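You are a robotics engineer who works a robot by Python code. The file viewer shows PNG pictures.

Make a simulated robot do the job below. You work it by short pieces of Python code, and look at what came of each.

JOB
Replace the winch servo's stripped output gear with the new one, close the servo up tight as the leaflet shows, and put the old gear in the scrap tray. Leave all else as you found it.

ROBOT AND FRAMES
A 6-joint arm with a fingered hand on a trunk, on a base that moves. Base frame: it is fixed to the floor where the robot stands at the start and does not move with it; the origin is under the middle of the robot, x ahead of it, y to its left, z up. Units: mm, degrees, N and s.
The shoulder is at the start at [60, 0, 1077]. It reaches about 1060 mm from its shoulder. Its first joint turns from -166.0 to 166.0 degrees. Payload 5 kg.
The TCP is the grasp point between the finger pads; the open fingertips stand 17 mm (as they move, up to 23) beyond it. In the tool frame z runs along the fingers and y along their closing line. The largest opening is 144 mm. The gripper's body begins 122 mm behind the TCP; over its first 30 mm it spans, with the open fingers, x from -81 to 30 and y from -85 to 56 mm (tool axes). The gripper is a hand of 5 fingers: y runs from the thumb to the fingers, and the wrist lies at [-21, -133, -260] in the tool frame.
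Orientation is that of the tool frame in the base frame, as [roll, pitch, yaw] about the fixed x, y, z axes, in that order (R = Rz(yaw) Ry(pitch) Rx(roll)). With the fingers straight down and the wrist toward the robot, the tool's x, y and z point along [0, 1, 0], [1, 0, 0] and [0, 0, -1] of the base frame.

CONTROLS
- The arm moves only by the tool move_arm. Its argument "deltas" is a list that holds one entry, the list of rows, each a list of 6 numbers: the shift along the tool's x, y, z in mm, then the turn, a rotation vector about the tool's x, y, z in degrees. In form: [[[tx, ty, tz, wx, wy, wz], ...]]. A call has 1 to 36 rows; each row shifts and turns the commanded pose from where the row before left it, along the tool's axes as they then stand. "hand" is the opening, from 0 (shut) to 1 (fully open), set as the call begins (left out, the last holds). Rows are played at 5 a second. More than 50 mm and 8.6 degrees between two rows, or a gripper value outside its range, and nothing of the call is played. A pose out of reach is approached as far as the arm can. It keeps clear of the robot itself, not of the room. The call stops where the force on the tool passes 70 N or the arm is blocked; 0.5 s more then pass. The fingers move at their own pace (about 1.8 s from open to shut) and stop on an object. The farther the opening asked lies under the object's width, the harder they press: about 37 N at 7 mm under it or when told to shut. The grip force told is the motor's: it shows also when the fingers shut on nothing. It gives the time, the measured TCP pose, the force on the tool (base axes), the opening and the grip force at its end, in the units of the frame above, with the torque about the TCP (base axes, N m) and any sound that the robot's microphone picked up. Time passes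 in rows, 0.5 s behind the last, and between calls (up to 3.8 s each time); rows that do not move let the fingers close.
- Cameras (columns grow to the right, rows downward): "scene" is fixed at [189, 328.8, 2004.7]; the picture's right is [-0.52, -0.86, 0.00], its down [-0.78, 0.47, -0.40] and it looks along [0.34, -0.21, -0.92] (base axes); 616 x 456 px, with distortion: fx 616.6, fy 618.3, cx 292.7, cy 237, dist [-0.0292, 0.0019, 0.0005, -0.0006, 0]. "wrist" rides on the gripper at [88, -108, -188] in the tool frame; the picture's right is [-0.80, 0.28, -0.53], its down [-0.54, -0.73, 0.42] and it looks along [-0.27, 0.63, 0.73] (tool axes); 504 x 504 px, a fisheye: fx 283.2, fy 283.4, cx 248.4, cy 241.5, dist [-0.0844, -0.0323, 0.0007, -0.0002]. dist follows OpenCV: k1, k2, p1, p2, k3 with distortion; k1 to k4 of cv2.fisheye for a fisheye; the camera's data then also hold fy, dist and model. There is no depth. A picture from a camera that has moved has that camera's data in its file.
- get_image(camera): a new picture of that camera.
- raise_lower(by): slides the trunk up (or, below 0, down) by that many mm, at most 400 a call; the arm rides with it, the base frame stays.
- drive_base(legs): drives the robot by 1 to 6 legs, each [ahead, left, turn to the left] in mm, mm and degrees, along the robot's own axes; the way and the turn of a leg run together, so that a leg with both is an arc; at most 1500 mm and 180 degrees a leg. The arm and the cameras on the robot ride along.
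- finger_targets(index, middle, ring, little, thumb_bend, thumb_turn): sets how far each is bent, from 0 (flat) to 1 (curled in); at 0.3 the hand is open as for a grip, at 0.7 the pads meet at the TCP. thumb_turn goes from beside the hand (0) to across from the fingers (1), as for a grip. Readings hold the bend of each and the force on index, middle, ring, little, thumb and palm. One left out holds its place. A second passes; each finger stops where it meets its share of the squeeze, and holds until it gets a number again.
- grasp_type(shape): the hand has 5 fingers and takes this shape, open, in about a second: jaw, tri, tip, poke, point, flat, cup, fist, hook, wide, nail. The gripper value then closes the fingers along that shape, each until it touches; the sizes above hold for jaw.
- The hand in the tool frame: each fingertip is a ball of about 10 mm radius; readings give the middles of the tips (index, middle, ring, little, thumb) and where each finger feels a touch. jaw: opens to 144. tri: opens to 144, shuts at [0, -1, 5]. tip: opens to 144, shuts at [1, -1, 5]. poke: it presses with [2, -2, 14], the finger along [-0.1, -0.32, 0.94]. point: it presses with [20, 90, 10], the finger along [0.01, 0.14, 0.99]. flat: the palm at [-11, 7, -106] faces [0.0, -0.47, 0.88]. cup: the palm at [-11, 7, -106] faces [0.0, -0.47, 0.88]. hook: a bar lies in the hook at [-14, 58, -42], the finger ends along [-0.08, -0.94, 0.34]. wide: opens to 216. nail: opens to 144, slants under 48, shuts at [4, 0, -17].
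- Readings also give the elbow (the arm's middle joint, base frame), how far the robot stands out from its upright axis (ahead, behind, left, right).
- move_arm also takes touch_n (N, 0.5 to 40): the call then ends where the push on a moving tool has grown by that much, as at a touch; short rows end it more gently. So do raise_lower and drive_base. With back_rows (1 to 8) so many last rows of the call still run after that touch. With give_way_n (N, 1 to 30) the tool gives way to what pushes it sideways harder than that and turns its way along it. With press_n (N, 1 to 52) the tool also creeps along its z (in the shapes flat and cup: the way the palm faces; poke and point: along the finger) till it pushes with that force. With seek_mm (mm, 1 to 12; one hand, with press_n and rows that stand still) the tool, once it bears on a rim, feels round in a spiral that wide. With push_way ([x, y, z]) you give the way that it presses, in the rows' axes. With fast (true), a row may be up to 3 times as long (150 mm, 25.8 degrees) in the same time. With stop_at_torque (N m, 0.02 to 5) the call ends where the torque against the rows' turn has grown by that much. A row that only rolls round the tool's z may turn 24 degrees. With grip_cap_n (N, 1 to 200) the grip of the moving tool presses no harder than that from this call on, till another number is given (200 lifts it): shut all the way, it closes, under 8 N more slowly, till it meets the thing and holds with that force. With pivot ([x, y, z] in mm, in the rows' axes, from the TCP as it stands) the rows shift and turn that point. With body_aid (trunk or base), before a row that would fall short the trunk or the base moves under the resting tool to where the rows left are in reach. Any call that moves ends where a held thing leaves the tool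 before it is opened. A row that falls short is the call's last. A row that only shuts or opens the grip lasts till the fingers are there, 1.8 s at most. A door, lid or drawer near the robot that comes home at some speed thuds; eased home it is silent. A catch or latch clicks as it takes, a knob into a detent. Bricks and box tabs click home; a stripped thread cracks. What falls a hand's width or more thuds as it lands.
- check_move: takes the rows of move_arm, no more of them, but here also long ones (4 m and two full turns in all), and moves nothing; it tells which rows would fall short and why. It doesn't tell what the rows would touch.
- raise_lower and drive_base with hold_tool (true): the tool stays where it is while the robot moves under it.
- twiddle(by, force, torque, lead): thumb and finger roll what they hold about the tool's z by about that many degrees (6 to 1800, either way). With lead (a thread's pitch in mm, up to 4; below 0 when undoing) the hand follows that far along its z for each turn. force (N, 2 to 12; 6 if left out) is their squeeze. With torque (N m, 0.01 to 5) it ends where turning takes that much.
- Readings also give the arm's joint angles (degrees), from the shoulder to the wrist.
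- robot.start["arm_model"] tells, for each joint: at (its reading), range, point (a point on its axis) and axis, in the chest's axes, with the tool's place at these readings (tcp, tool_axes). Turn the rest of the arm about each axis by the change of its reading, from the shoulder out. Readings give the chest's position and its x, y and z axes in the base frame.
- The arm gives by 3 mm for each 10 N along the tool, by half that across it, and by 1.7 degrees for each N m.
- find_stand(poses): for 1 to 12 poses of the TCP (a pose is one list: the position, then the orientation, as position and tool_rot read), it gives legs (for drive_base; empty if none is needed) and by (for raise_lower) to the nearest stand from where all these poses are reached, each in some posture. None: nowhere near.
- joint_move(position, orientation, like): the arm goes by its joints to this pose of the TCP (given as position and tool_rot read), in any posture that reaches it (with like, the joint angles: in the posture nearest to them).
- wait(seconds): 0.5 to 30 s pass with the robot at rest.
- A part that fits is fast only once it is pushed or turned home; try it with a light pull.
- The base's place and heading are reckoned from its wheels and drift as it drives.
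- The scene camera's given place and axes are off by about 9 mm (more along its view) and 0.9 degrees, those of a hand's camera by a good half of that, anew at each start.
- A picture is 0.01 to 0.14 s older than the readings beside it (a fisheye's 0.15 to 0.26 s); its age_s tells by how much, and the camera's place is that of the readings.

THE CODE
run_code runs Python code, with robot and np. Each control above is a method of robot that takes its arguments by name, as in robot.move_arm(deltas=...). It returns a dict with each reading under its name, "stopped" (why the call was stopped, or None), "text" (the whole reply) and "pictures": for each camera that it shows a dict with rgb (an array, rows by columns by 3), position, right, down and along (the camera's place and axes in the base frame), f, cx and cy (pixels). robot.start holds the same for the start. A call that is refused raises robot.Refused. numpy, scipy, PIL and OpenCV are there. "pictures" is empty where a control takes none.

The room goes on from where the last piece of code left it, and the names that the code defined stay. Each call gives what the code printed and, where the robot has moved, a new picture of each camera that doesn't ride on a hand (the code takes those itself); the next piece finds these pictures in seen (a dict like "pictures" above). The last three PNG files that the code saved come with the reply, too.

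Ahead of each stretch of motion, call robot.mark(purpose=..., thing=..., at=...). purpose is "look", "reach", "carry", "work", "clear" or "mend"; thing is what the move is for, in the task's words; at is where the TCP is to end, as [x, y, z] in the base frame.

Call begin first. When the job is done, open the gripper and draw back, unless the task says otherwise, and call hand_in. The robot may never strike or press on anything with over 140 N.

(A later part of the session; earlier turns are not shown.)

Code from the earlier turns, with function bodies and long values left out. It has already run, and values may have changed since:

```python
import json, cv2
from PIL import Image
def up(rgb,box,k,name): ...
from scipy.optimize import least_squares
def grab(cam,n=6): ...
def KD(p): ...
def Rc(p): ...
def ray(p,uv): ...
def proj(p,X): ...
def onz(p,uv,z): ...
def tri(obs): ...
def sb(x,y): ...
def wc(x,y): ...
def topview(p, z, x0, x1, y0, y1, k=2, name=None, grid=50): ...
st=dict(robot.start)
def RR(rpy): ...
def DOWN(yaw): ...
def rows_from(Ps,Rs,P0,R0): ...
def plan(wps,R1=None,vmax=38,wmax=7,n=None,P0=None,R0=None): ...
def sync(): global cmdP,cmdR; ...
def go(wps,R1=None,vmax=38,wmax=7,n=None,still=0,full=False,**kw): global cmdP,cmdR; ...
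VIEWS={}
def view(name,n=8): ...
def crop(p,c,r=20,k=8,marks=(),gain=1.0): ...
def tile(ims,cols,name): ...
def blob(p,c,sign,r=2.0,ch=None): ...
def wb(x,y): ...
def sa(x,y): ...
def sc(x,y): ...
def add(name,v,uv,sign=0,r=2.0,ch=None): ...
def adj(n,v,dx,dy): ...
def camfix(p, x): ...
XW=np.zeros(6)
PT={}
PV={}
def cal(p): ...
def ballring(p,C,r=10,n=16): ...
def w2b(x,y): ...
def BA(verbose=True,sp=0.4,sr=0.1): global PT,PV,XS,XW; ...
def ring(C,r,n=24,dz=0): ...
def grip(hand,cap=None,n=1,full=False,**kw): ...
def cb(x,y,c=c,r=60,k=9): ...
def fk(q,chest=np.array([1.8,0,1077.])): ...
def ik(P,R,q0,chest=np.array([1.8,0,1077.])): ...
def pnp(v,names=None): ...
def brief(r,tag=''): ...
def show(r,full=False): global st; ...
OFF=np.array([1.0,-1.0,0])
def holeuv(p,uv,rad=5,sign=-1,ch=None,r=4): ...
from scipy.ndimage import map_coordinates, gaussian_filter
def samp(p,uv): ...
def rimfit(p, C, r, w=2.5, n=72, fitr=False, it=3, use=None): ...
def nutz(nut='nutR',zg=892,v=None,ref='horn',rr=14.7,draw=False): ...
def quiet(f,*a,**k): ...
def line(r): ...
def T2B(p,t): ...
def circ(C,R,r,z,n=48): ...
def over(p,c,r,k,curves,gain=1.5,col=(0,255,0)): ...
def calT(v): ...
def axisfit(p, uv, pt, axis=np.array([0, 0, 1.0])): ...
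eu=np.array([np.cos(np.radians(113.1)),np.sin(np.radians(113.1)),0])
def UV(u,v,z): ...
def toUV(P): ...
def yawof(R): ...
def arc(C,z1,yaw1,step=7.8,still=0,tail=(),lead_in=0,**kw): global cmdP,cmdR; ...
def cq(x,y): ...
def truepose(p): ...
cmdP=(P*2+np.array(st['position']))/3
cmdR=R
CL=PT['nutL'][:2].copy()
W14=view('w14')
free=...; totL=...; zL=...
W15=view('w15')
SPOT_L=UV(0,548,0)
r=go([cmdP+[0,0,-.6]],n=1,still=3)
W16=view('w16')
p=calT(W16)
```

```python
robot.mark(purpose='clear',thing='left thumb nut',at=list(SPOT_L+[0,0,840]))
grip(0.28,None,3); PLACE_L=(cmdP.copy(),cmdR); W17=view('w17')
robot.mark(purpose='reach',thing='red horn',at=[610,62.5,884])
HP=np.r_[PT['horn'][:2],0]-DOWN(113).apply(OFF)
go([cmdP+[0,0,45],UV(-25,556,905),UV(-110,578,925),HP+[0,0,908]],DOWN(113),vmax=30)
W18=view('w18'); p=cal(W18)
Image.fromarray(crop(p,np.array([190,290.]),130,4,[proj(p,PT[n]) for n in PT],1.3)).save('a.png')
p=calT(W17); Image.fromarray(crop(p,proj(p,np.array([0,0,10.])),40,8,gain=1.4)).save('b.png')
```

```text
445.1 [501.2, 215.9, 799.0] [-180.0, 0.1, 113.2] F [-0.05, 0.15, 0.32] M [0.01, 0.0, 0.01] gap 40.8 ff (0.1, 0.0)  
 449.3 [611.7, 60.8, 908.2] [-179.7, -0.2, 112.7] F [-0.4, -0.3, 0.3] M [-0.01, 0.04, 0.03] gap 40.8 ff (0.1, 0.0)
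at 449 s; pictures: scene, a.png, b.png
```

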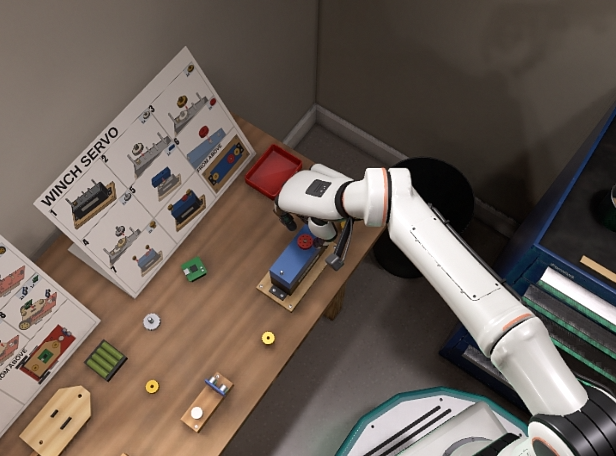

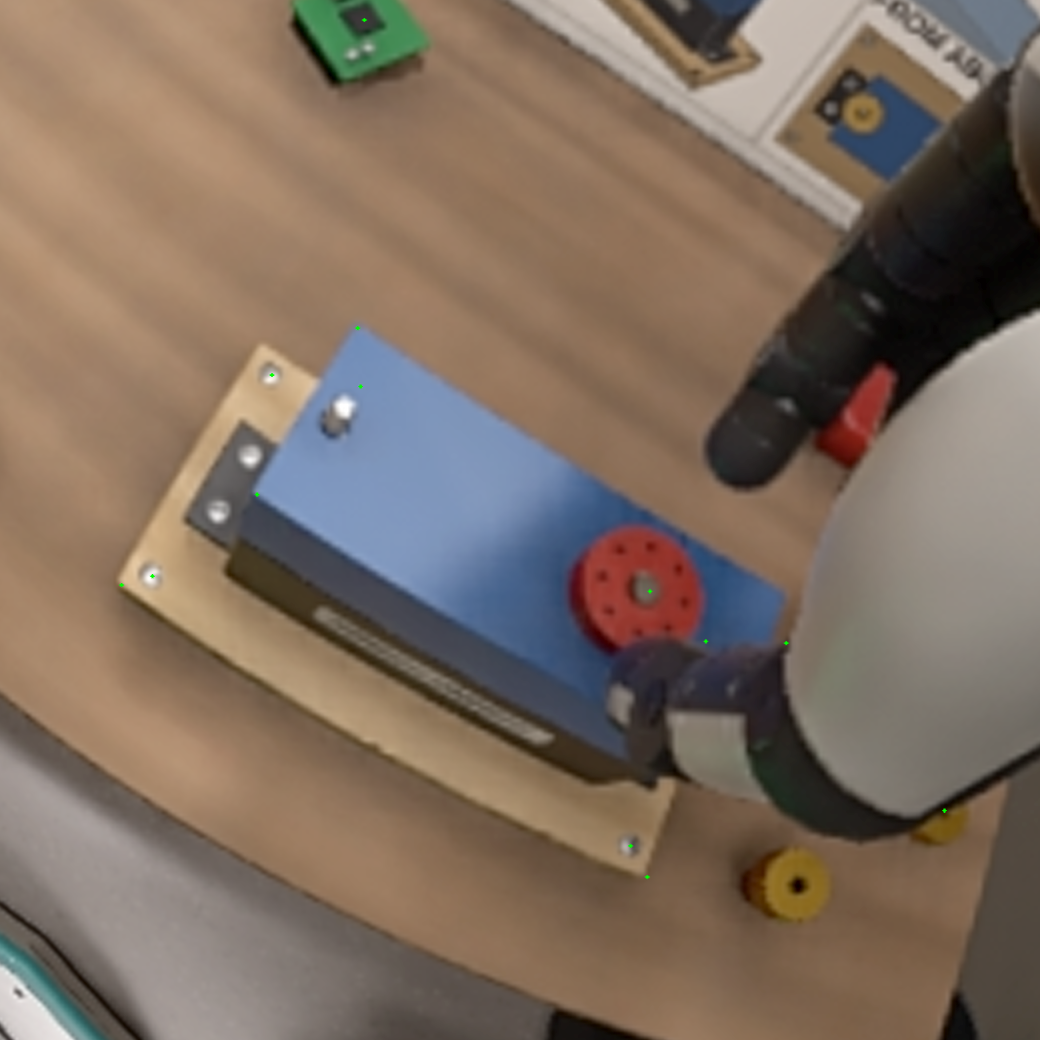

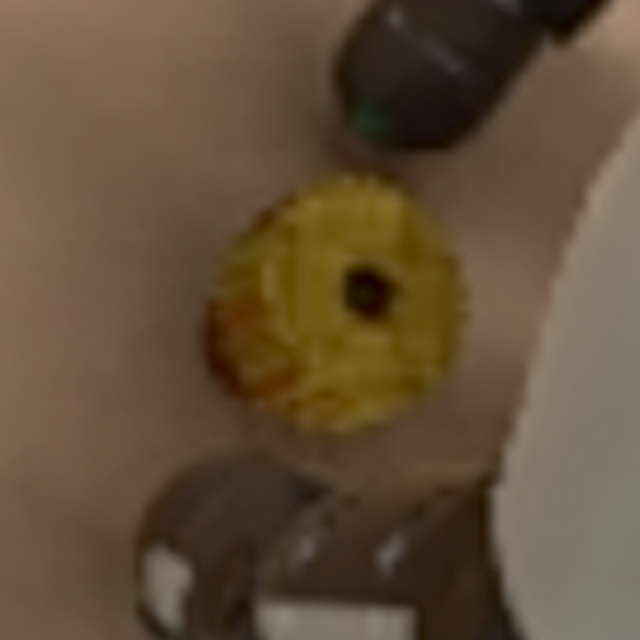

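```python
def handmask(p):
    m=np.zeros((504,504),np.uint8); t=calT(p); a=proj(t,p['tips'][0]); b=proj(t,p['tips'][4]); I=lambda x:tuple(int(round(v)) for v in x)
    cv2.line(m,I(a),(322,190),1,34); cv2.line(m,I(a*.4+np.array([322,190])*.6),(322,190),1,56); cv2.line(m,I(b),(275,345),1,36); cv2.line(m,I(b+[14,10]),(275,350),1,46)
    cv2.fillPoly(m,[np.array([[310,160],[350,155],[504,250],[504,440],[420,410],[372,340],[290,382],[250,360],[252,300],[270,250]])],1)
    if p.get('shape','tip')!='tip':
        for i in(1,2,3): cv2.line(m,I(proj(t,p['tips'][i])),(340,230),1,36)
    Y,X=np.mgrid[:504,:504]; m[np.hypot(X-248,Y-241)>255]=1
    return m>0
MP=dict(x=600.4,y=84.3,a=113.0,pl=88.,pw=44.,pz=791.,cl=62.,cw=24.,cz=869.2,bz=842.,su=54.5,sz=878.,hu=-24.2,hz=881.,hr=15.)
def SF(m=None):
    m=MP if m is None else m; a=np.radians(m['a']); U=np.array([np.cos(a),np.sin(a),0]); V=np.array([U[1],-U[0],0]); return np.array([m['x'],m['y'],0]),np.array([U,V,[0,0,1.]])
def SW(s,m=None): O,A=SF(m); return O+np.array(s,float)@A
def WS(P,m=None): O,A=SF(m); return (np.array(P,float)-O)@A.T
def seg(a,b,n): t=(np.arange(n)+.5)/n; t=.04+.92*t; a=np.array(a,float); b=np.array(b,float); return a+np.outer(t,b-a),np.tile((b-a)/np.linalg.norm(b-a),(n,1))
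def rect(l,w,z,nl=24,nw=12): return [seg([-l,-w,z],[l,-w,z],nl),seg([-l,w,z],[l,w,z],nl),seg([-l,-w,z],[-l,w,z],nw),seg([l,-w,z],[l,w,z],nw)]
def cir(u,v,z,r,n=32):
    t=np.linspace(0,2*np.pi,n,endpoint=False); return np.c_[u+r*np.cos(t),v+r*np.sin(t),np.full(n,z)],np.c_[-np.sin(t),np.cos(t),0*t]
def model(m,parts):
    E=rect(m['pl'],m['pw'],m['pz'])+rect(m['cl'],m['cw'],m['pz'])
    B=[([-m['cl'],-m['cw'],m['pz']],[m['cl'],m['cw'],m['cz'] if 'cover' in parts or 'coverbox' in parts else m['bz']])]
    if 'cover' in parts: E+=rect(m['cl'],m['cw'],m['cz'])
    if 'body' in parts: E+=rect(m['cl'],m['cw'],m['bz'])
    if 'horn' in parts: E+=[cir(m['hu'],0,m['hz'],m['hr'],40)]; B+=[([m['hu']-14,-14,m['cz']+1],[m['hu']+14,14,m['hz']])]
    for k,s in(('nutL',1),('nutR',-1)):
        if k in parts: B+=[([s*m['su']-13,-13,m['cz']+10],[s*m['su']+13,13,897])]
    return np.vstack([e[0] for e in E]),np.vstack([e[1] for e in E]),B
def visible(X,c,B):
    ok=np.ones(len(X),bool); d=c-X; d/=np.linalg.norm(d,axis=1)[:,None]
    for lo,hi in B:
        lo=np.array(lo)+.15; hi=np.array(hi)-.15
        t1=(lo-X)/d; t2=(hi-X)/d; tn=np.minimum(t1,t2).max(1); tf=np.maximum(t1,t2).min(1); ok&=~((tf>np.maximum(tn,0)))
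    return ok
def findedges(p,X,T,w,mask,thr=1.5):
    uv=proj(p,X); t=proj(p,X+T*.5)-uv; t/=np.linalg.norm(t,axis=1)[:,None]; n=np.c_[-t[:,1],t[:,0]]
    s=np.arange(-w-.5,w+.51,.125); I=0
    for o in(-1.2,-.6,0,.6,1.2): I=I+samp(p,uv[:,None,:]+n[:,None,:]*s[None,:,None]+t[:,None,:]*o)/5
    I=(np.clip(I,0,255)/255)**1.6*255
    g=np.linalg.norm(np.gradient(gaussian_filter(I,(0,2,0),mode='nearest'),axis=1),axis=2)*8
    j=(g*np.exp(-.5*(s/(1.6*w))**2)).argmax(1); gm=g[np.arange(len(X)),j]
    ii=np.clip(np.round(uv).astype(int),0,503)
    ok=(j>3)&(j<len(s)-4)&(gm>thr)&~mask[ii[:,1],ii[:,0]]
    return uv+n*s[j][:,None],n,ok
def fitviews(vs,free=(),ws=(3,2,1.3),sp=1.5,sr=.5,verbose=True):
    # vs: {view: parts}; fits each view's camera (and the named sizes)
    global MP
    names=list(vs); x=np.r_[np.ravel([PV.get(v,np.zeros(6)) for v in names]),[MP[k] for k in free]]; k=6*len(names)
    masks={v:handmask(VIEWS[v]) for v in names}
    for w in ws:
        m=dict(MP,**dict(zip(free,x[k:]))); D={}
        for i,v in enumerate(names):
            VIEWS[v].setdefault('f32',VIEWS[v]['rgb'].astype(np.float32))
            p=camfix(VIEWS[v],XW+x[6*i:6*i+6]); X,T,B=model(m,vs[v]); e,n,ok=findedges(p,SW(X,m),T@SF(m)[1],w,masks[v]); ok&=visible(X,WS(p['position'],m),B); D[v]=(e,n,ok)
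        def f(x,sep=False):
            m=dict(MP,**dict(zip(free,x[k:]))); r=[]
            for i,v in enumerate(names):
                p=camfix(VIEWS[v],XW+x[6*i:6*i+6]); e,n,ok=D[v]; X=SW(model(m,vs[v])[0][ok],m)
                d=((proj(p,X)-e[ok])*n[ok]).sum(1)/.3; r.append(np.sign(d)*np.sqrt(2*np.log1p(d*d/2)))
            if sep: return r
            r.append((x[:k].reshape(-1,6)/np.r_[[sr]*3,[sp]*3]).ravel()*2); r.append((x[k:]-np.array([MP[q] for q in free]))/2)
            return np.concatenate(r)
        x=least_squares(f,x,max_nfev=25).x
    MP=dict(MP,**dict(zip(free,x[k:])))
    for i,v in enumerate(names):
        PV[v]=x[6*i:6*i+6]; VIEWS[v]['edges']=D[v][0][D[v][2]]; VIEWS[v]['parts']=vs[v]
        if verbose:
            P,R=truepose(cal(v)); r=f(x,True)[i]; print(v,'true',P,R.as_euler('xyz',degrees=True),'true-read',P-VIEWS[v]['tcp'],(R*RR(VIEWS[v]['rot']).inv()).as_rotvec(degrees=True),'n',len(r),'inl %.2f'%np.mean(np.abs(r)<1.2))
def drawfit(v,r=110,k=4,c=None,extra=()):
    p=cal(v); c=proj(p,SW([0,0,835])) if c is None else c; X,T,B=model(MP,VIEWS[v]['parts']); ok=visible(X,WS(p['position']),B)
    im=over(p,c,r,k,list(extra),1.3).copy()
    for q in (proj(p,SW(X[ok]))-c+r)*k-.5: cv2.circle(im,(int(round(q[0]*8)),int(round(q[1]*8))),8,(0,255,0),-1,cv2.LINE_AA,3)
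    return im
def view(name,n=8):
    p=grab('wrist',n); p['tcp']=np.array(st['position']); p['rot']=list(st['tool_rot']); p['tips']=np.array(st['fingertips']); p['shape']=st['shape']; p['cmd']=(cmdP.copy(),cmdR); VIEWS[name]=p; PV.pop(name,None); return p
PV['w14']=PV['w4']*.5
vs={'w1':('cover','horn','nutL','nutR'),'w2':('cover','horn','nutL','nutR'),'w4':('cover','horn','nutL','nutR'),'w8':('cover','horn','nutL','nutR'),'w13':('cover','horn','nutL'),'w14':('cover','horn','nutL'),'w18':('cover','horn')}
fitviews(vs,ws=(3,2),verbose=False)
fitviews(vs,free=('x','y','a','pl','pw','pz','cl','cw','cz','hu','hz','hr'),ws=(2,1.5,1.2))
print({k:round(v,2) for k,v in MP.items()})
tile([drawfit(v,110,2.4) for v in list(vs)[1:]],3,'a.png')
```

```text
w1 true [585.4   4.3 999.9] [-179.7    0.5  110.4] true-read [-0.3 -1.   0.9] [-0.5  0.1  0.1] n 160 inl 0.99
w2 true [620.3  37.  924.4] [-179.8    0.1  112.5] true-read [0.5 0.7 0. ] [-0.1 -0.1  0.2] n 150 inl 1.00
w4 true [627.4  39.2 899.9] [ 179.6    1.2 -168.7] true-read [ 1.8  0.1 -1.9] [ 0.1 -0.  -1. ] n 139 inl 0.94
w8 true [622.7  32.8 892.3] [-179.9   -0.    76.1] true-read [-1.1 -0.1 -0. ] [ 0.  -0.   0.2] n 150 inl 0.90
w13 true [581.2 136.8 919.8] [179.8  -0.   20.1] true-read [-1.4  0.6  0.8] [0.1 0.1 0.2] n 134 inl 0.94
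w14 true [580.2 134.7 892.7] [ 180.    -0.1 -161.9] true-read [ 0.9  0.5 -1.7] [0.1 0.1 0.1] n 162 inl 0.97
w18 true [612.6  60.1 907.5] [-179.7   -0.3  112.9] true-read [ 0.9 -0.7 -0.7] [0.1 0.  0.2] n 149 inl 1.00
{'x': np.float64(599.85), 'y': np.float64(84.05), 'a': np.float64(112.8), 'pl': np.float64(87.46), 'pw': np.float64(44.62), 'pz': np.float64(790.46), 'cl': np.float64(62.69), 'cw': np.float64(24.61), 'cz': np.float64(868.9), 'bz': 842.0, 'su': 54.5, 'sz': 878.0, 'hu': np.float64(-23.13), 'hz': np.float64(880.54), 'hr': np.float64(14.81)}
at 449 s; pictures: a.png
```

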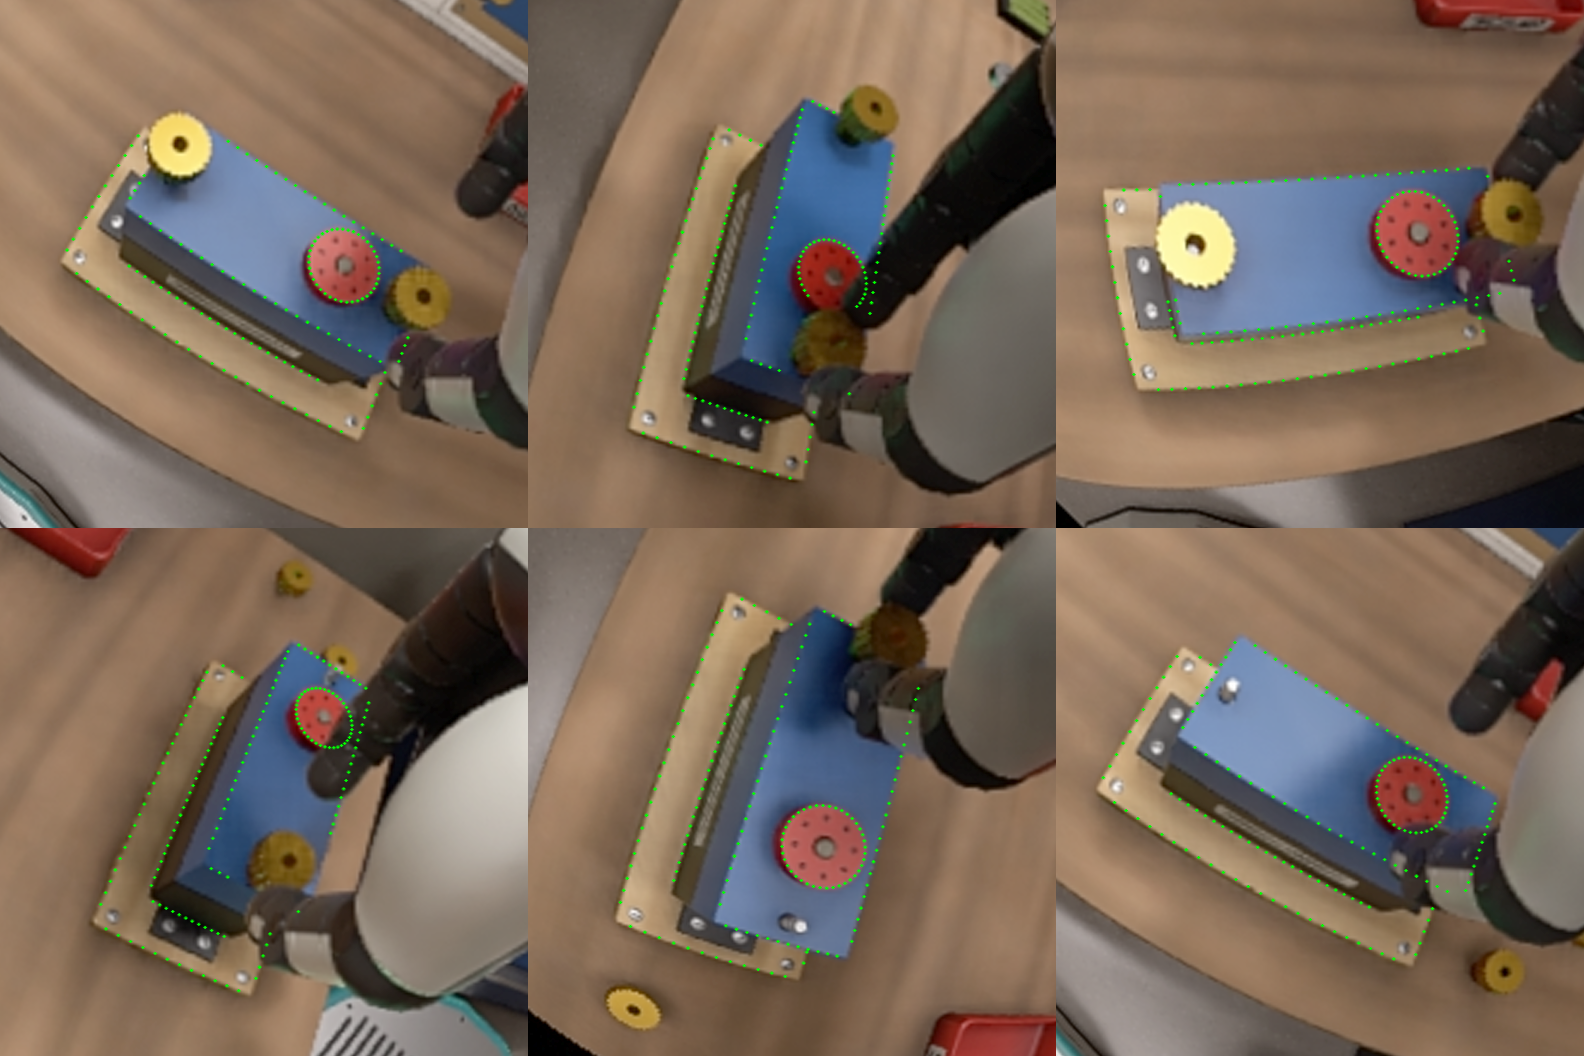

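```python
def vsync(name,parts,n=6,upd=True):
    global cmdP,cmdR
    view(name,n); fitviews({name:parts},ws=(4,2,1.3))
    if upd: cmdP,cmdR=truepose(cal(name))
    return cal(name)
cmdP,cmdR=truepose(cal('w18')); YAW=112.8
HC=SW([MP['hu'],0,0]); print(HC)
T=HC-DOWN(YAW).apply(OFF)
go([T+[0,0,891]],DOWN(YAW),vmax=10,hand=0.26,touch_n=4)
if not st['stopped']:
    rows=[[0,0,1.,0,0,0]]*11+[[0,0,-.9,0,0,0]]
    show(robot.move_arm(deltas=[rows],touch_n=2.5,back_rows=1))
p=vsync('w19',('cover','horn'))
Image.fromarray(drawfit('w19',50,10,proj(p,HC+[0,0,880]))).save('a.png')
```

```text
[608.8  62.7   0. ]
 450.4 [609.3, 63.2, 890.3] [-179.9, 0.1, 112.7] F [0.7, 0.0, -0.6] M [0.02, -0.02, -0.01] gap 38.7 ff (0.1, 0.0)  
 453.7 [610.9, 63.2, 884.6] [-179.9, 0.1, 112.7] F [-1.0, 0.0, 2.3] M [-0.02, 0.07, 0.0] gap 34.0 ff (0.2, 1.9) tips [1.4, 23.8, 4.9] [-0.6, -26.1, 5.1] touch [None, None, None, None, [0.7, -21.8, 11.2]] {'a touch in row 10; it went on from row 12': ''}
w19 true [610.5  62.2 883.2] [179.7   0.  112.9] true-read [-0.4 -1.  -1.4] [ 0.2 -0.3  0.2] n 122 inl 0.93
at 454 s; pictures: scene, a.png
```

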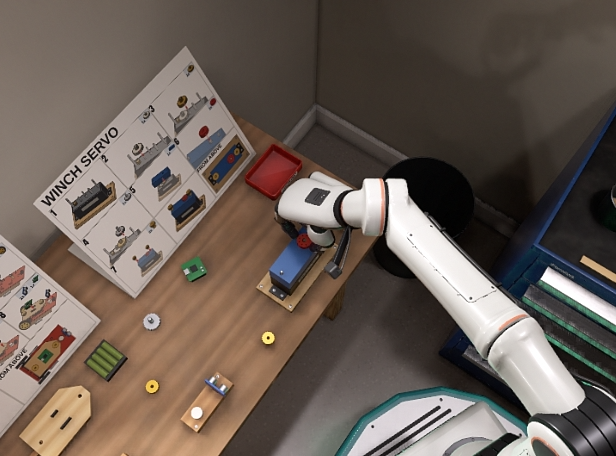

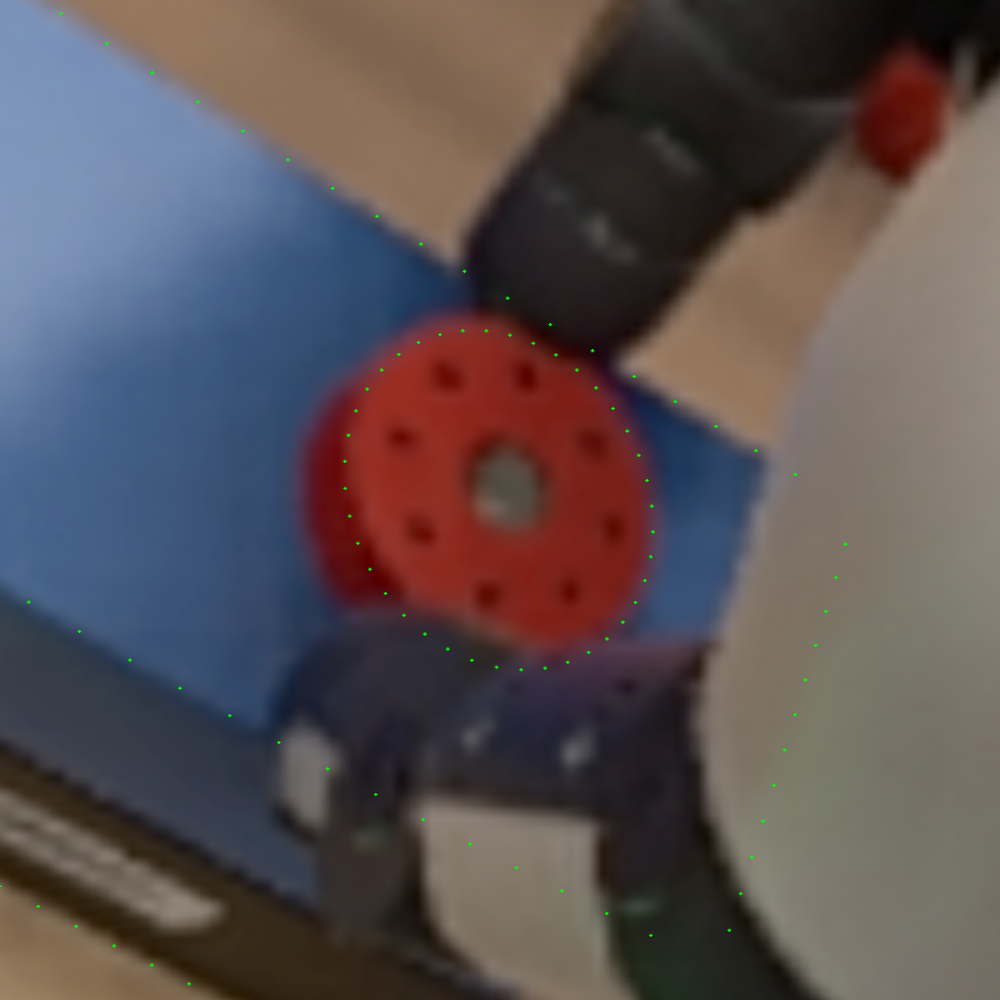

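```python
go([cmdP+[0,0,.8]],n=1,still=2,hand=0,grip_cap_n=20)
r=grip(0,20,3)
p=vsync('w20',('cover',),upd=False)
robot.mark(purpose='work',thing='red horn',at=[610,62,905])
go([cmdP+[0,0,4]],n=4,still=3)
p=vsync('w21',('coverbox',),upd=False); VIEWS['w21']['parts']=VIEWS['w20']['parts']=('cover','horn')
tile([drawfit(v,90,4,proj(p,SW([5,0,860]))) for v in('w20','w21')],2,'a.png')
```

```text
454.8 [610.4, 63.6, 885.4] [-179.9, 0.1, 112.6] F [-1.23, -1.21, 0.52] M [0.01, -0.03, -0.05] gap 27.8 ff (15.0, 17.0) tips [1.2, 22.3, 5.5] [0.4, -24.6, 3.9] touch [[-4.9, 21.9, 13.6], None, None, None, [-6.0, -24.8, 13.5]] 
 455.5 [610.4, 63.7, 885.4] [-179.9, 0.1, 112.6] F [-1.22, -1.65, 0.4] M [-0.04, 0.0, -0.08] gap 27.8 ff (15.1, 17.0) tips [1.2, 22.3, 5.5] [0.4, -24.6, 3.9] touch [[-4.3, 22.3, 13.9], None, None, None, [-5.7, -25.5, 14.3]] 
w20 true [611.   62.3 884.1] [-179.9   -0.1  112.7] true-read [ 0.6 -1.4 -1.3] [0.2 0.1 0.1] n 106 inl 0.97
 457.0 [609.9, 62.7, 889.9] [-179.9, 0.1, 112.6] F [-0.33, -0.35, -0.32] M [0.01, 0.0, -0.02] gap 27.9 ff (15.0, 15.8) tips [1.4, 23.2, 5.2] [0.4, -24.6, 3.9] touch [[-4.8, 22.0, 14.4], None, None, None, [-5.4, -25.1, 14.7]] 
w21 true [610.6  62.5 888.4] [-179.9    0.3  112.8] true-read [ 0.7 -0.2 -1.5] [-0.2 -0.1  0.2] n 66 inl 0.98
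at 457 s; pictures: scene, a.png
```

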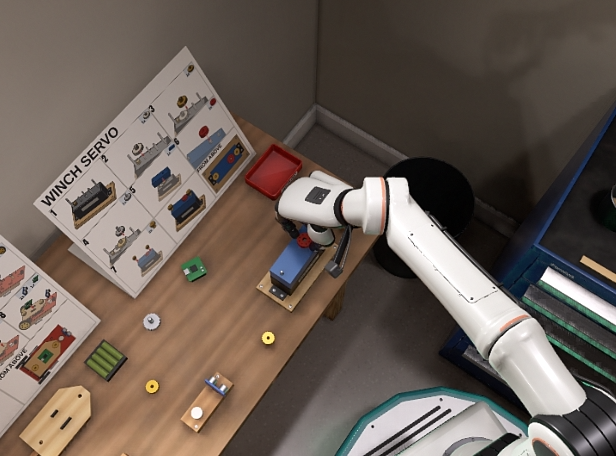

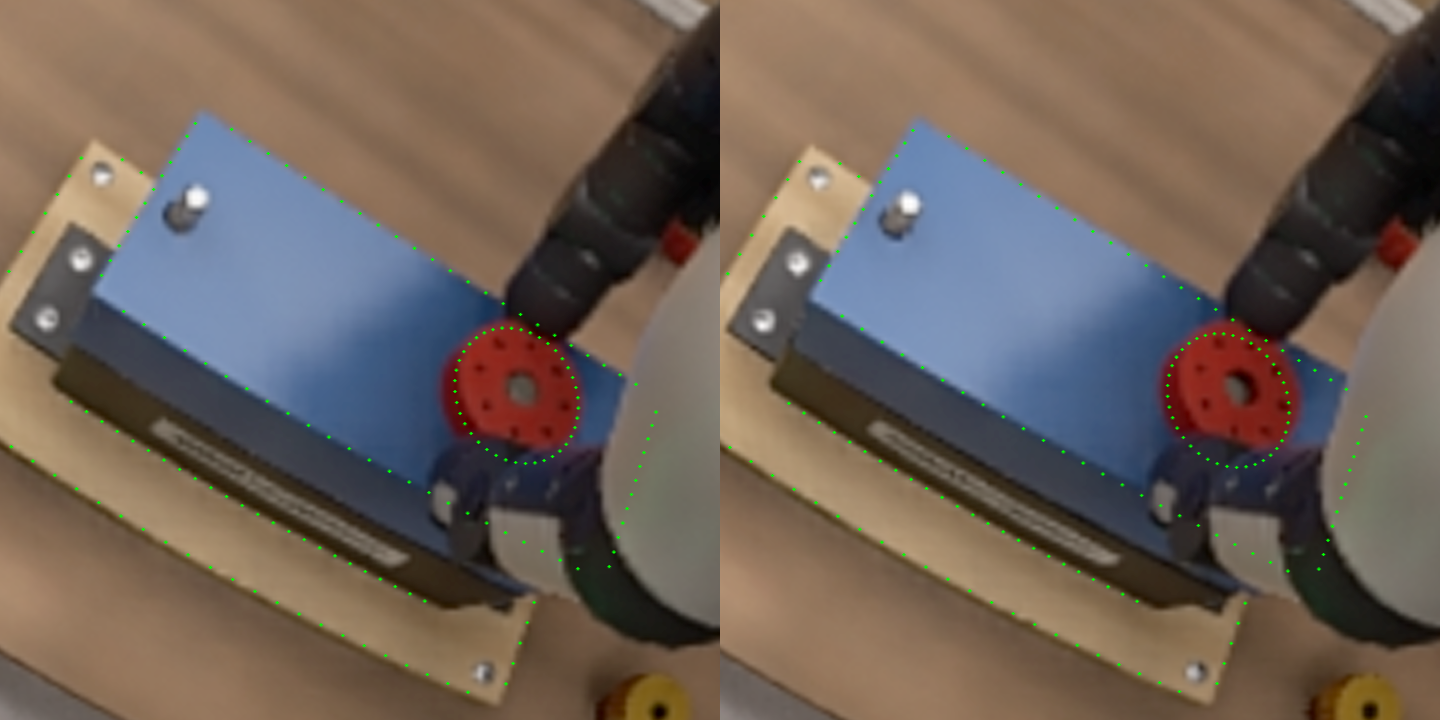

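```python
robot.mark(purpose='mend',thing='blue cover',at=[610,62,884])
go([cmdP+[0,0,-4]],n=4,still=2)
grip(0.29,None,3)
p=vsync('w22',('cover',)); VIEWS['w22']['parts']=('cover','horn')
tile([drawfit('w22',90,4,proj(p,SW([5,0,860]))),drawfit('w22',36,10,proj(p,HC+[0,0,880]))],2,'a.png')
```

```text
458.3 [610.1, 62.5, 884.0] [-179.9, 0.2, 112.6] F [-0.5, -1.1, 0.91] M [-0.03, 0.0, -0.02] gap 27.9 ff (15.7, 16.5) tips [1.4, 23.2, 5.2] [0.4, -24.6, 3.9] touch [[-5.4, 22.2, 13.7], None, None, None, [-6.0, -25.2, 13.8]] 
 459.7 [610.1, 63.0, 883.7] [-179.9, 0.1, 112.7] F [-0.1, -0.4, 0.33] M [-0.02, 0.02, -0.01] gap 42.7 ff (0.1, 0.1)  
w22 true [610.8  62.8 883.7] [-179.9   -0.1  112.8] true-read [ 0.7 -0.2  0. ] [0.2 0.  0.1] n 108 inl 0.97
at 460 s; pictures: scene, a.png
```

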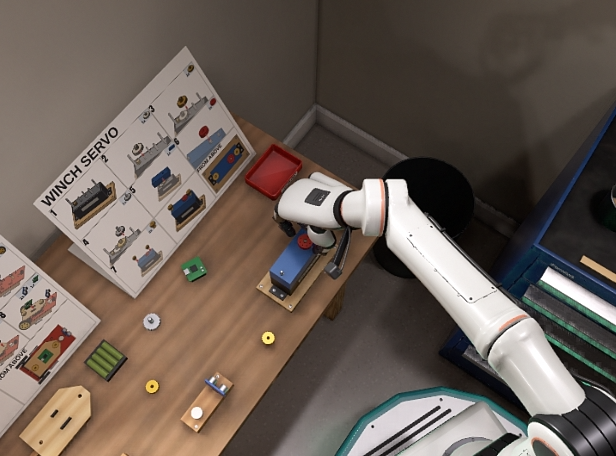

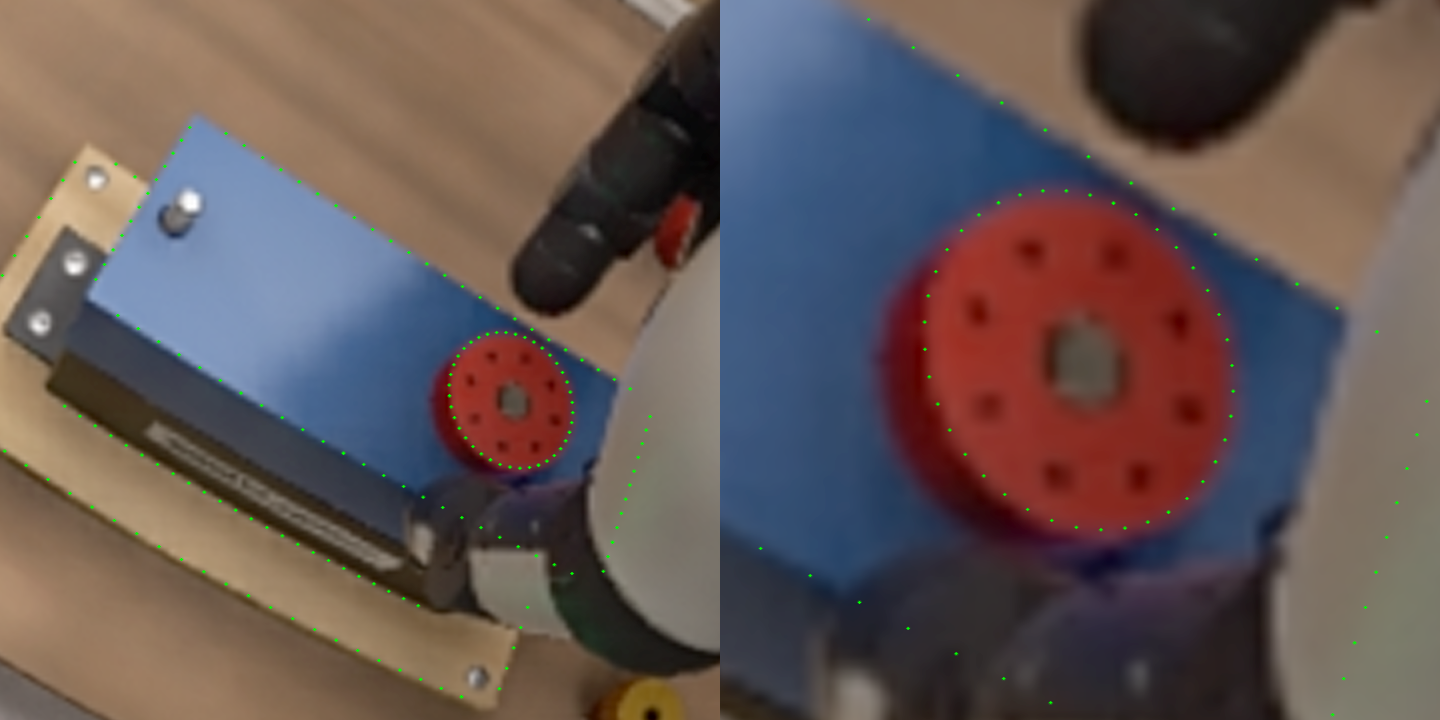

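```python
robot.mark(purpose='reach',thing='red horn',at=[610,62,887])
OFFH=np.array([0.9,-0.9,0])
go([HC-DOWN(YAW).apply(OFFH)+[0,0,887.0]],DOWN(YAW),n=2)
grip(0,8,4)
p=vsync('w23',('cover',),upd=False); VIEWS['w23']['parts']=('cover','horn')
tile([drawfit('w23',90,4,proj(p,SW([5,0,860]))),drawfit('w23',36,10,proj(p,HC+[0,0,880]))],2,'a.png')
```

```text
460.4 [611.2, 62.4, 888.3] [-179.9, 0.1, 112.7] F [-0.8, 0.2, 0.3] M [0.02, 0.0, 0.02] gap 42.7 ff (0.0, 0.1)  
 462.5 [611.2, 62.5, 888.3] [-179.9, 0.1, 112.7] F [-0.05, 0.14, 0.48] M [0.01, 0.01, -0.03] gap 23.7 ff (7.3, 6.2) tips [1.4, 19.5, 5.6] [0.4, -25.4, 3.5] touch [[0.0, 13.6, 7.2], None, None, None, [0.7, -15.7, 7.6]] 
w23 true [610.   61.9 887.9] [-179.8   -0.   112.9] true-read [-1.2 -0.6 -0.4] [0.1 0.1 0.2] n 106 inl 0.97
at 463 s; pictures: scene, a.png
```

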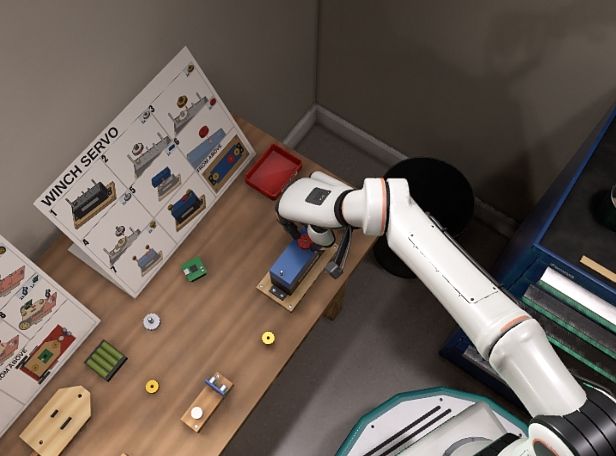

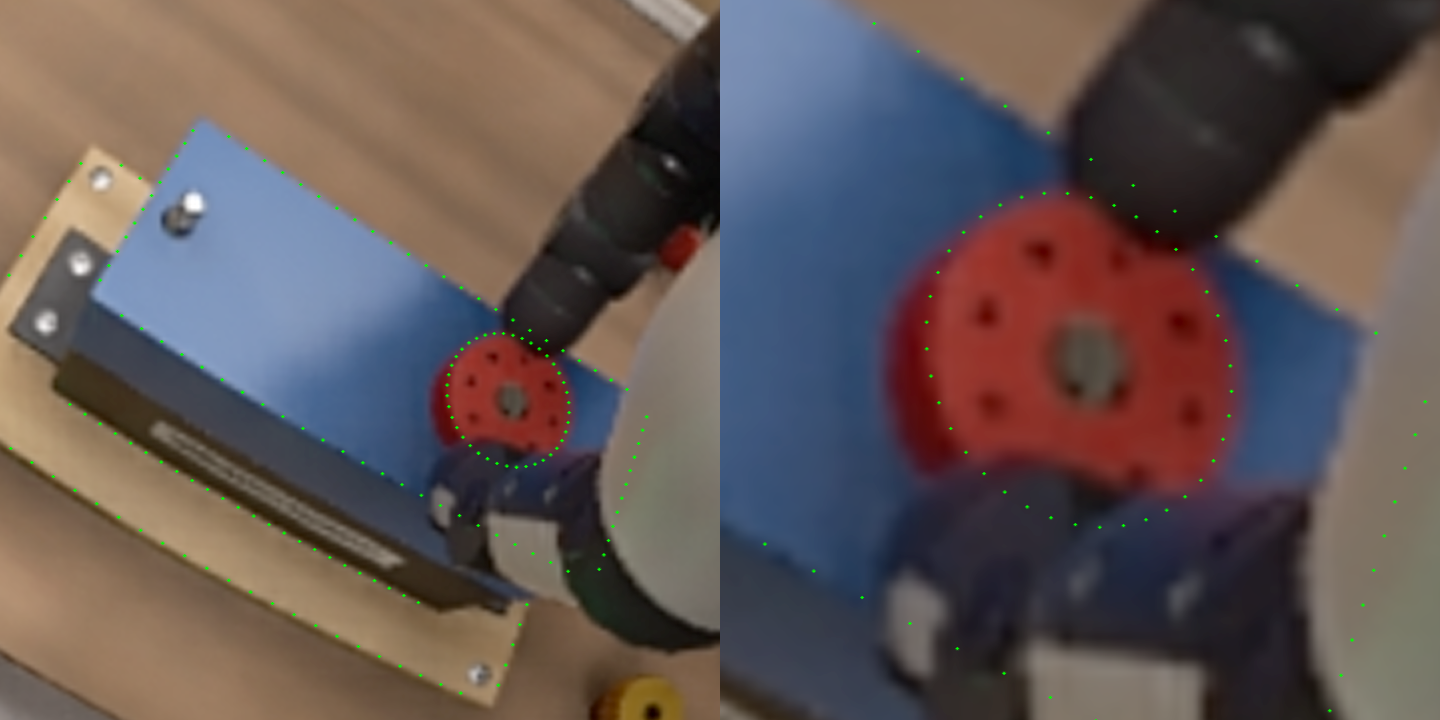

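```python
robot.mark(purpose='work',thing='red horn',at=[610,62,905])
go([cmdP+[0,0,5]],n=5,still=3,grip_cap_n=10)
p=vsync('w24',('coverbox',),upd=False); VIEWS['w24']['parts']=('cover','horn')
tile([drawfit('w24',90,4,proj(p,SW([5,0,860]))),drawfit('w24',36,10,proj(p,HC+[0,0,880]))],2,'a.png')
```

```text
464.3 [609.7, 63.6, 893.4] [-179.8, 0.1, 112.7] F [1.78, 1.28, -0.46] M [-0.03, 0.05, -0.01] gap 19.7 ff (6.0, 5.2) tips [0.4, 15.5, 4.6] [-0.7, -16.4, 2.9] touch [[-0.2, 9.5, 6.8], None, None, None, [-2.7, -16.5, 13.9]] 
w24 true [609.7  63.6 892. ] [-179.7    0.4  112.8] true-read [-0.   0.  -1.4] [-0.3 -0.   0.1] n 69 inl 0.99
at 464 s; pictures: scene, a.png
```

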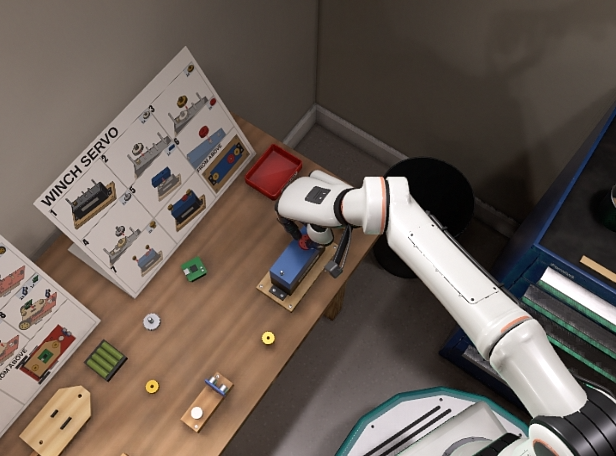

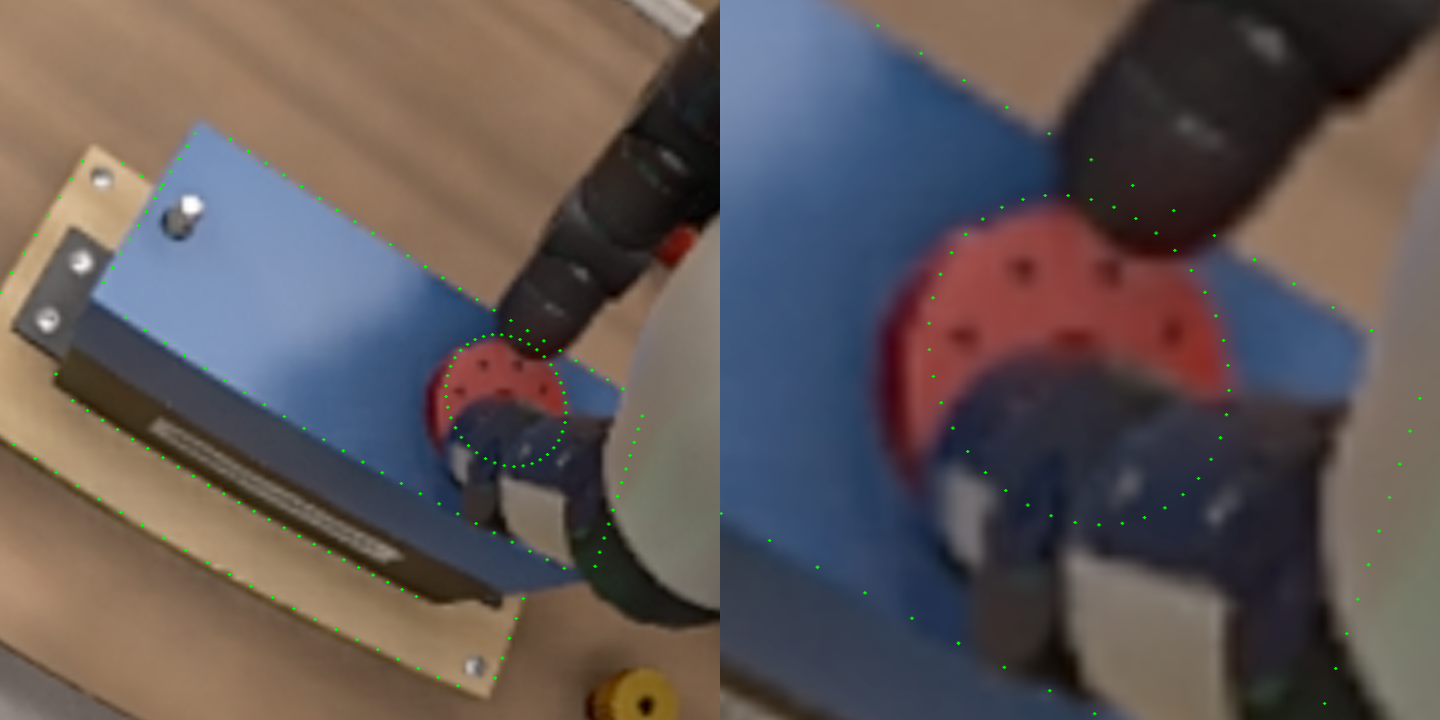

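```python
robot.mark(purpose='mend',thing='red horn',at=[610,62,902])
grip(0.36,None,4)
go([cmdP+[0,0,10]],n=3)
p=vsync('w25',('cover',)); VIEWS['w25']['parts']=('cover','horn')
show(robot.grasp_type(shape='nail')); print(st['fingertips'],st['bend'])
grip(0.26,None,1); print(st['fingertips'],st['bend'])
p=vsync('w26',('cover',)); VIEWS['w26']['parts']=('cover','horn')
tile([drawfit('w25',45,8,proj(p,HC+[0,0,885])),drawfit('w26',45,8,proj(p,HC+[0,0,885]))],2,'a.png')
up(VIEWS['w26']['rgb'],(0,0,504,504),2,'b.png')
```

```text
466.3 [609.2, 63.2, 893.5] [-179.9, 0.1, 112.7] F [0.68, 0.22, -0.05] M [0.01, 0.01, 0.0] gap 52.2 ff (0.0, 0.1)  
 467.4 [609.8, 63.3, 901.8] [-179.9, 0.1, 112.7] F [-0.2, 0.2, 0.3] M [0.04, -0.01, -0.01] gap 52.2 ff (0.0, 0.0)  
w25 true [610.4  62.1 902.1] [-179.9   -0.1  112.8] true-read [ 0.6 -1.2  0.3] [0.2 0.1 0.1] n 113 inl 0.99
 468.3 [608.8, 63.3, 903.7] [-179.9, 0.1, 112.7] F [-1.1, -0.6, -0.8] M [0.01, 0.03, 0.03] gap 139.3 ff [0.0, 0.0, 0.1, 0.1, 0.0]  
[[0.3, 81.9, 3.4], [-11.9, -4.9, -66.9], [-35.9, -9.5, -78.4], [-52.7, -12.7, -87.4], [-0.2, -82.2, 3.6]] [0.3, 0.93, 0.95, 0.96, 0.32, 0.98]
 470.5 [608.8, 63.3, 903.7] [-179.9, 0.1, 112.7] F [0.0, 0.03, -0.02] M [0.06, 0.03, 0.05] gap 38.9 ff [0.0, 0.1, 0.0, 0.0, 0.1]  
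[[3.2, 29.1, -16.2], [-11.9, -4.9, -66.9], [-35.9, -9.5, -78.4], [-52.7, -12.7, -87.4], [1.6, -30.2, -18.3]] [0.7, 0.93, 0.95, 0.96, 0.48, 1.0]
w26 true [609.9  62.1 902.6] [-179.8   -0.1  112.8] true-read [ 1.1 -1.2 -1.1] [0.1 0.1 0.1] n 120 inl 0.96
at 471 s; pictures: scene, a.png, b.png
```

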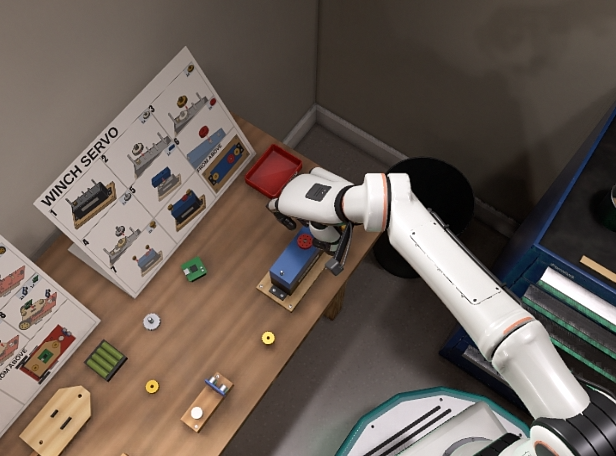

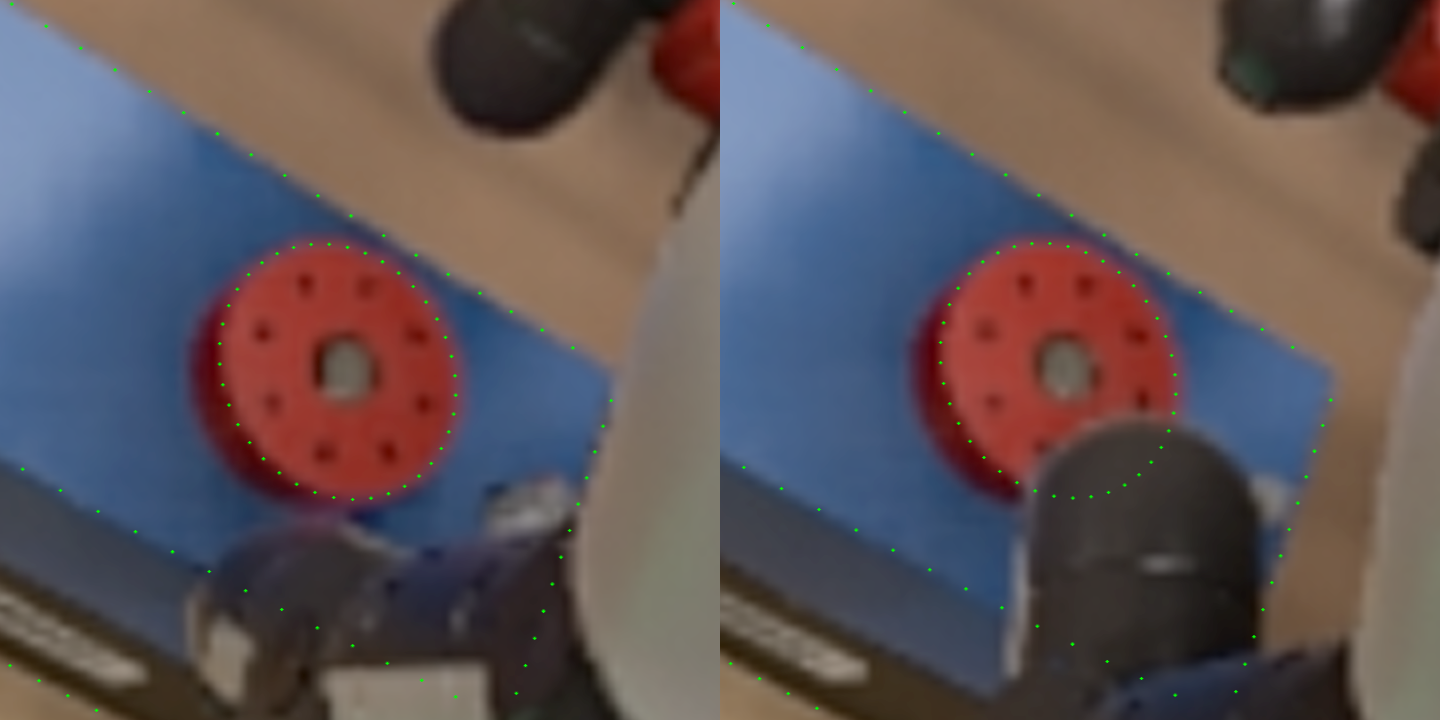

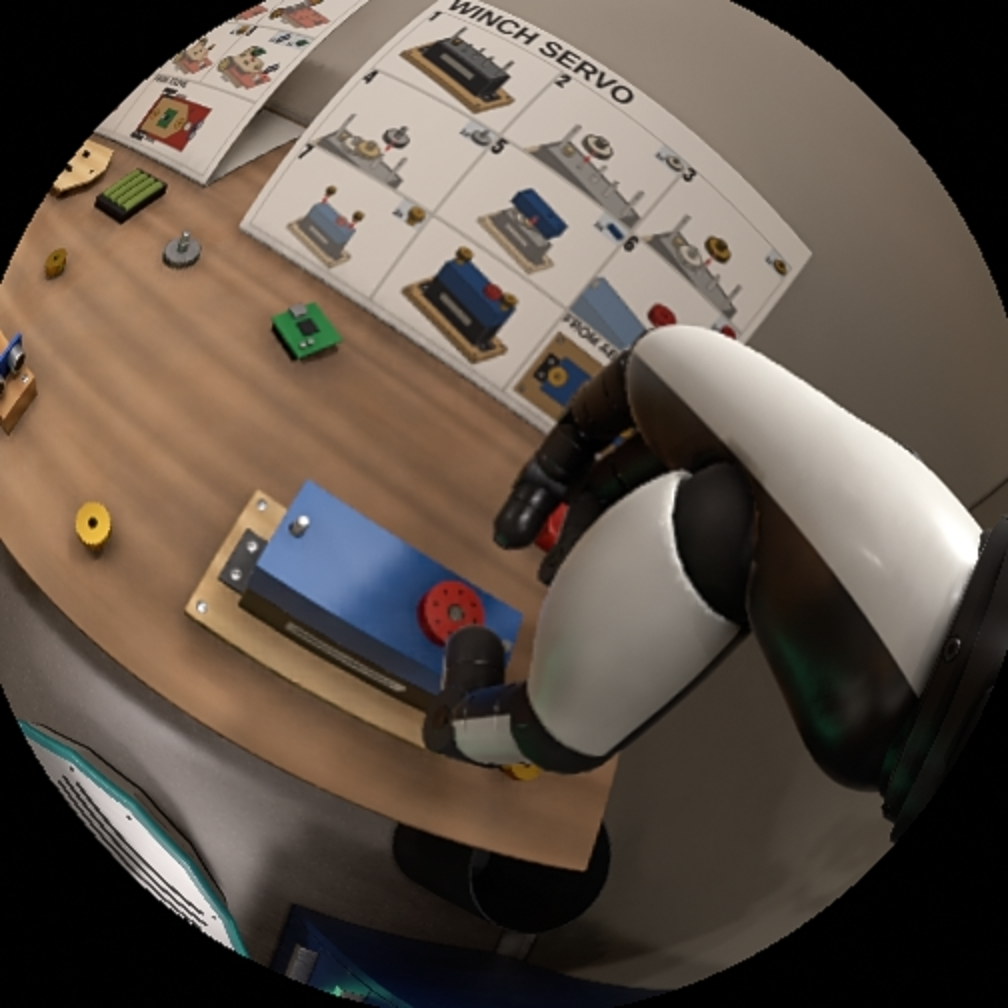

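```python
robot.mark(purpose='reach',thing='red horn',at=[611,60,861])
OFFN=np.array([2.8,-0.6,0])
T=HC-DOWN(YAW).apply(OFFN)
go([T+[0,0,890],T+[0,0,868]],DOWN(YAW),vmax=10,touch_n=3)
if not st['stopped']:
    show(robot.move_arm(deltas=[[[0,0,1.,0,0,0]]*12],touch_n=2.0))
p=vsync('w27',('cover',)); VIEWS['w27']['parts']=('cover','horn')
tile([drawfit('w27',50,10,proj(p,HC+[0,0,880]))],1,'a.png'); print(st['fingertips'])
```

```text
472.4 [608.5, 61.3, 868.8] [-179.9, 0.1, 112.7] F [0.9, -0.1, 0.4] M [-0.01, 0.0, 0.05] gap 38.2 ff [0.1, 0.0, 0.0, 0.0, 0.0]  
stopped in row 7: the force on the tool changed by as much as was asked; the commanded pose now lies on the row's line, as far along as the tool got 474.3 [610.2, 61.0, 864.2] [-179.9, 0.1, 112.7] F [0.0, -0.2, 0.8] M [-0.01, -0.04, 0.0] gap 38.5 ff [0.5, 0.1, 0.1, 0.1, 0.1] tips [2.7, 29.3, -15.9] [2.4, -30.1, -17.3] touch [[-1.2, 23.0, -6.3], None, None, None, None] {'stopped in row 7': "the force on the tool changed by as much as was asked; the commanded pose now lies on the row's line, as far along as the tool got"}
w27 true [611.1  59.3 863.3] [-179.7   -0.1  112.8] true-read [ 0.9 -1.7 -0.9] [0.1 0.3 0.1] n 103 inl 0.94
[[2.7, 29.3, -15.9], [-11.9, -4.9, -66.9], [-35.9, -9.5, -78.4], [-52.7, -12.7, -87.4], [2.4, -30.1, -17.3]]
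at 474 s; pictures: scene, a.png
```

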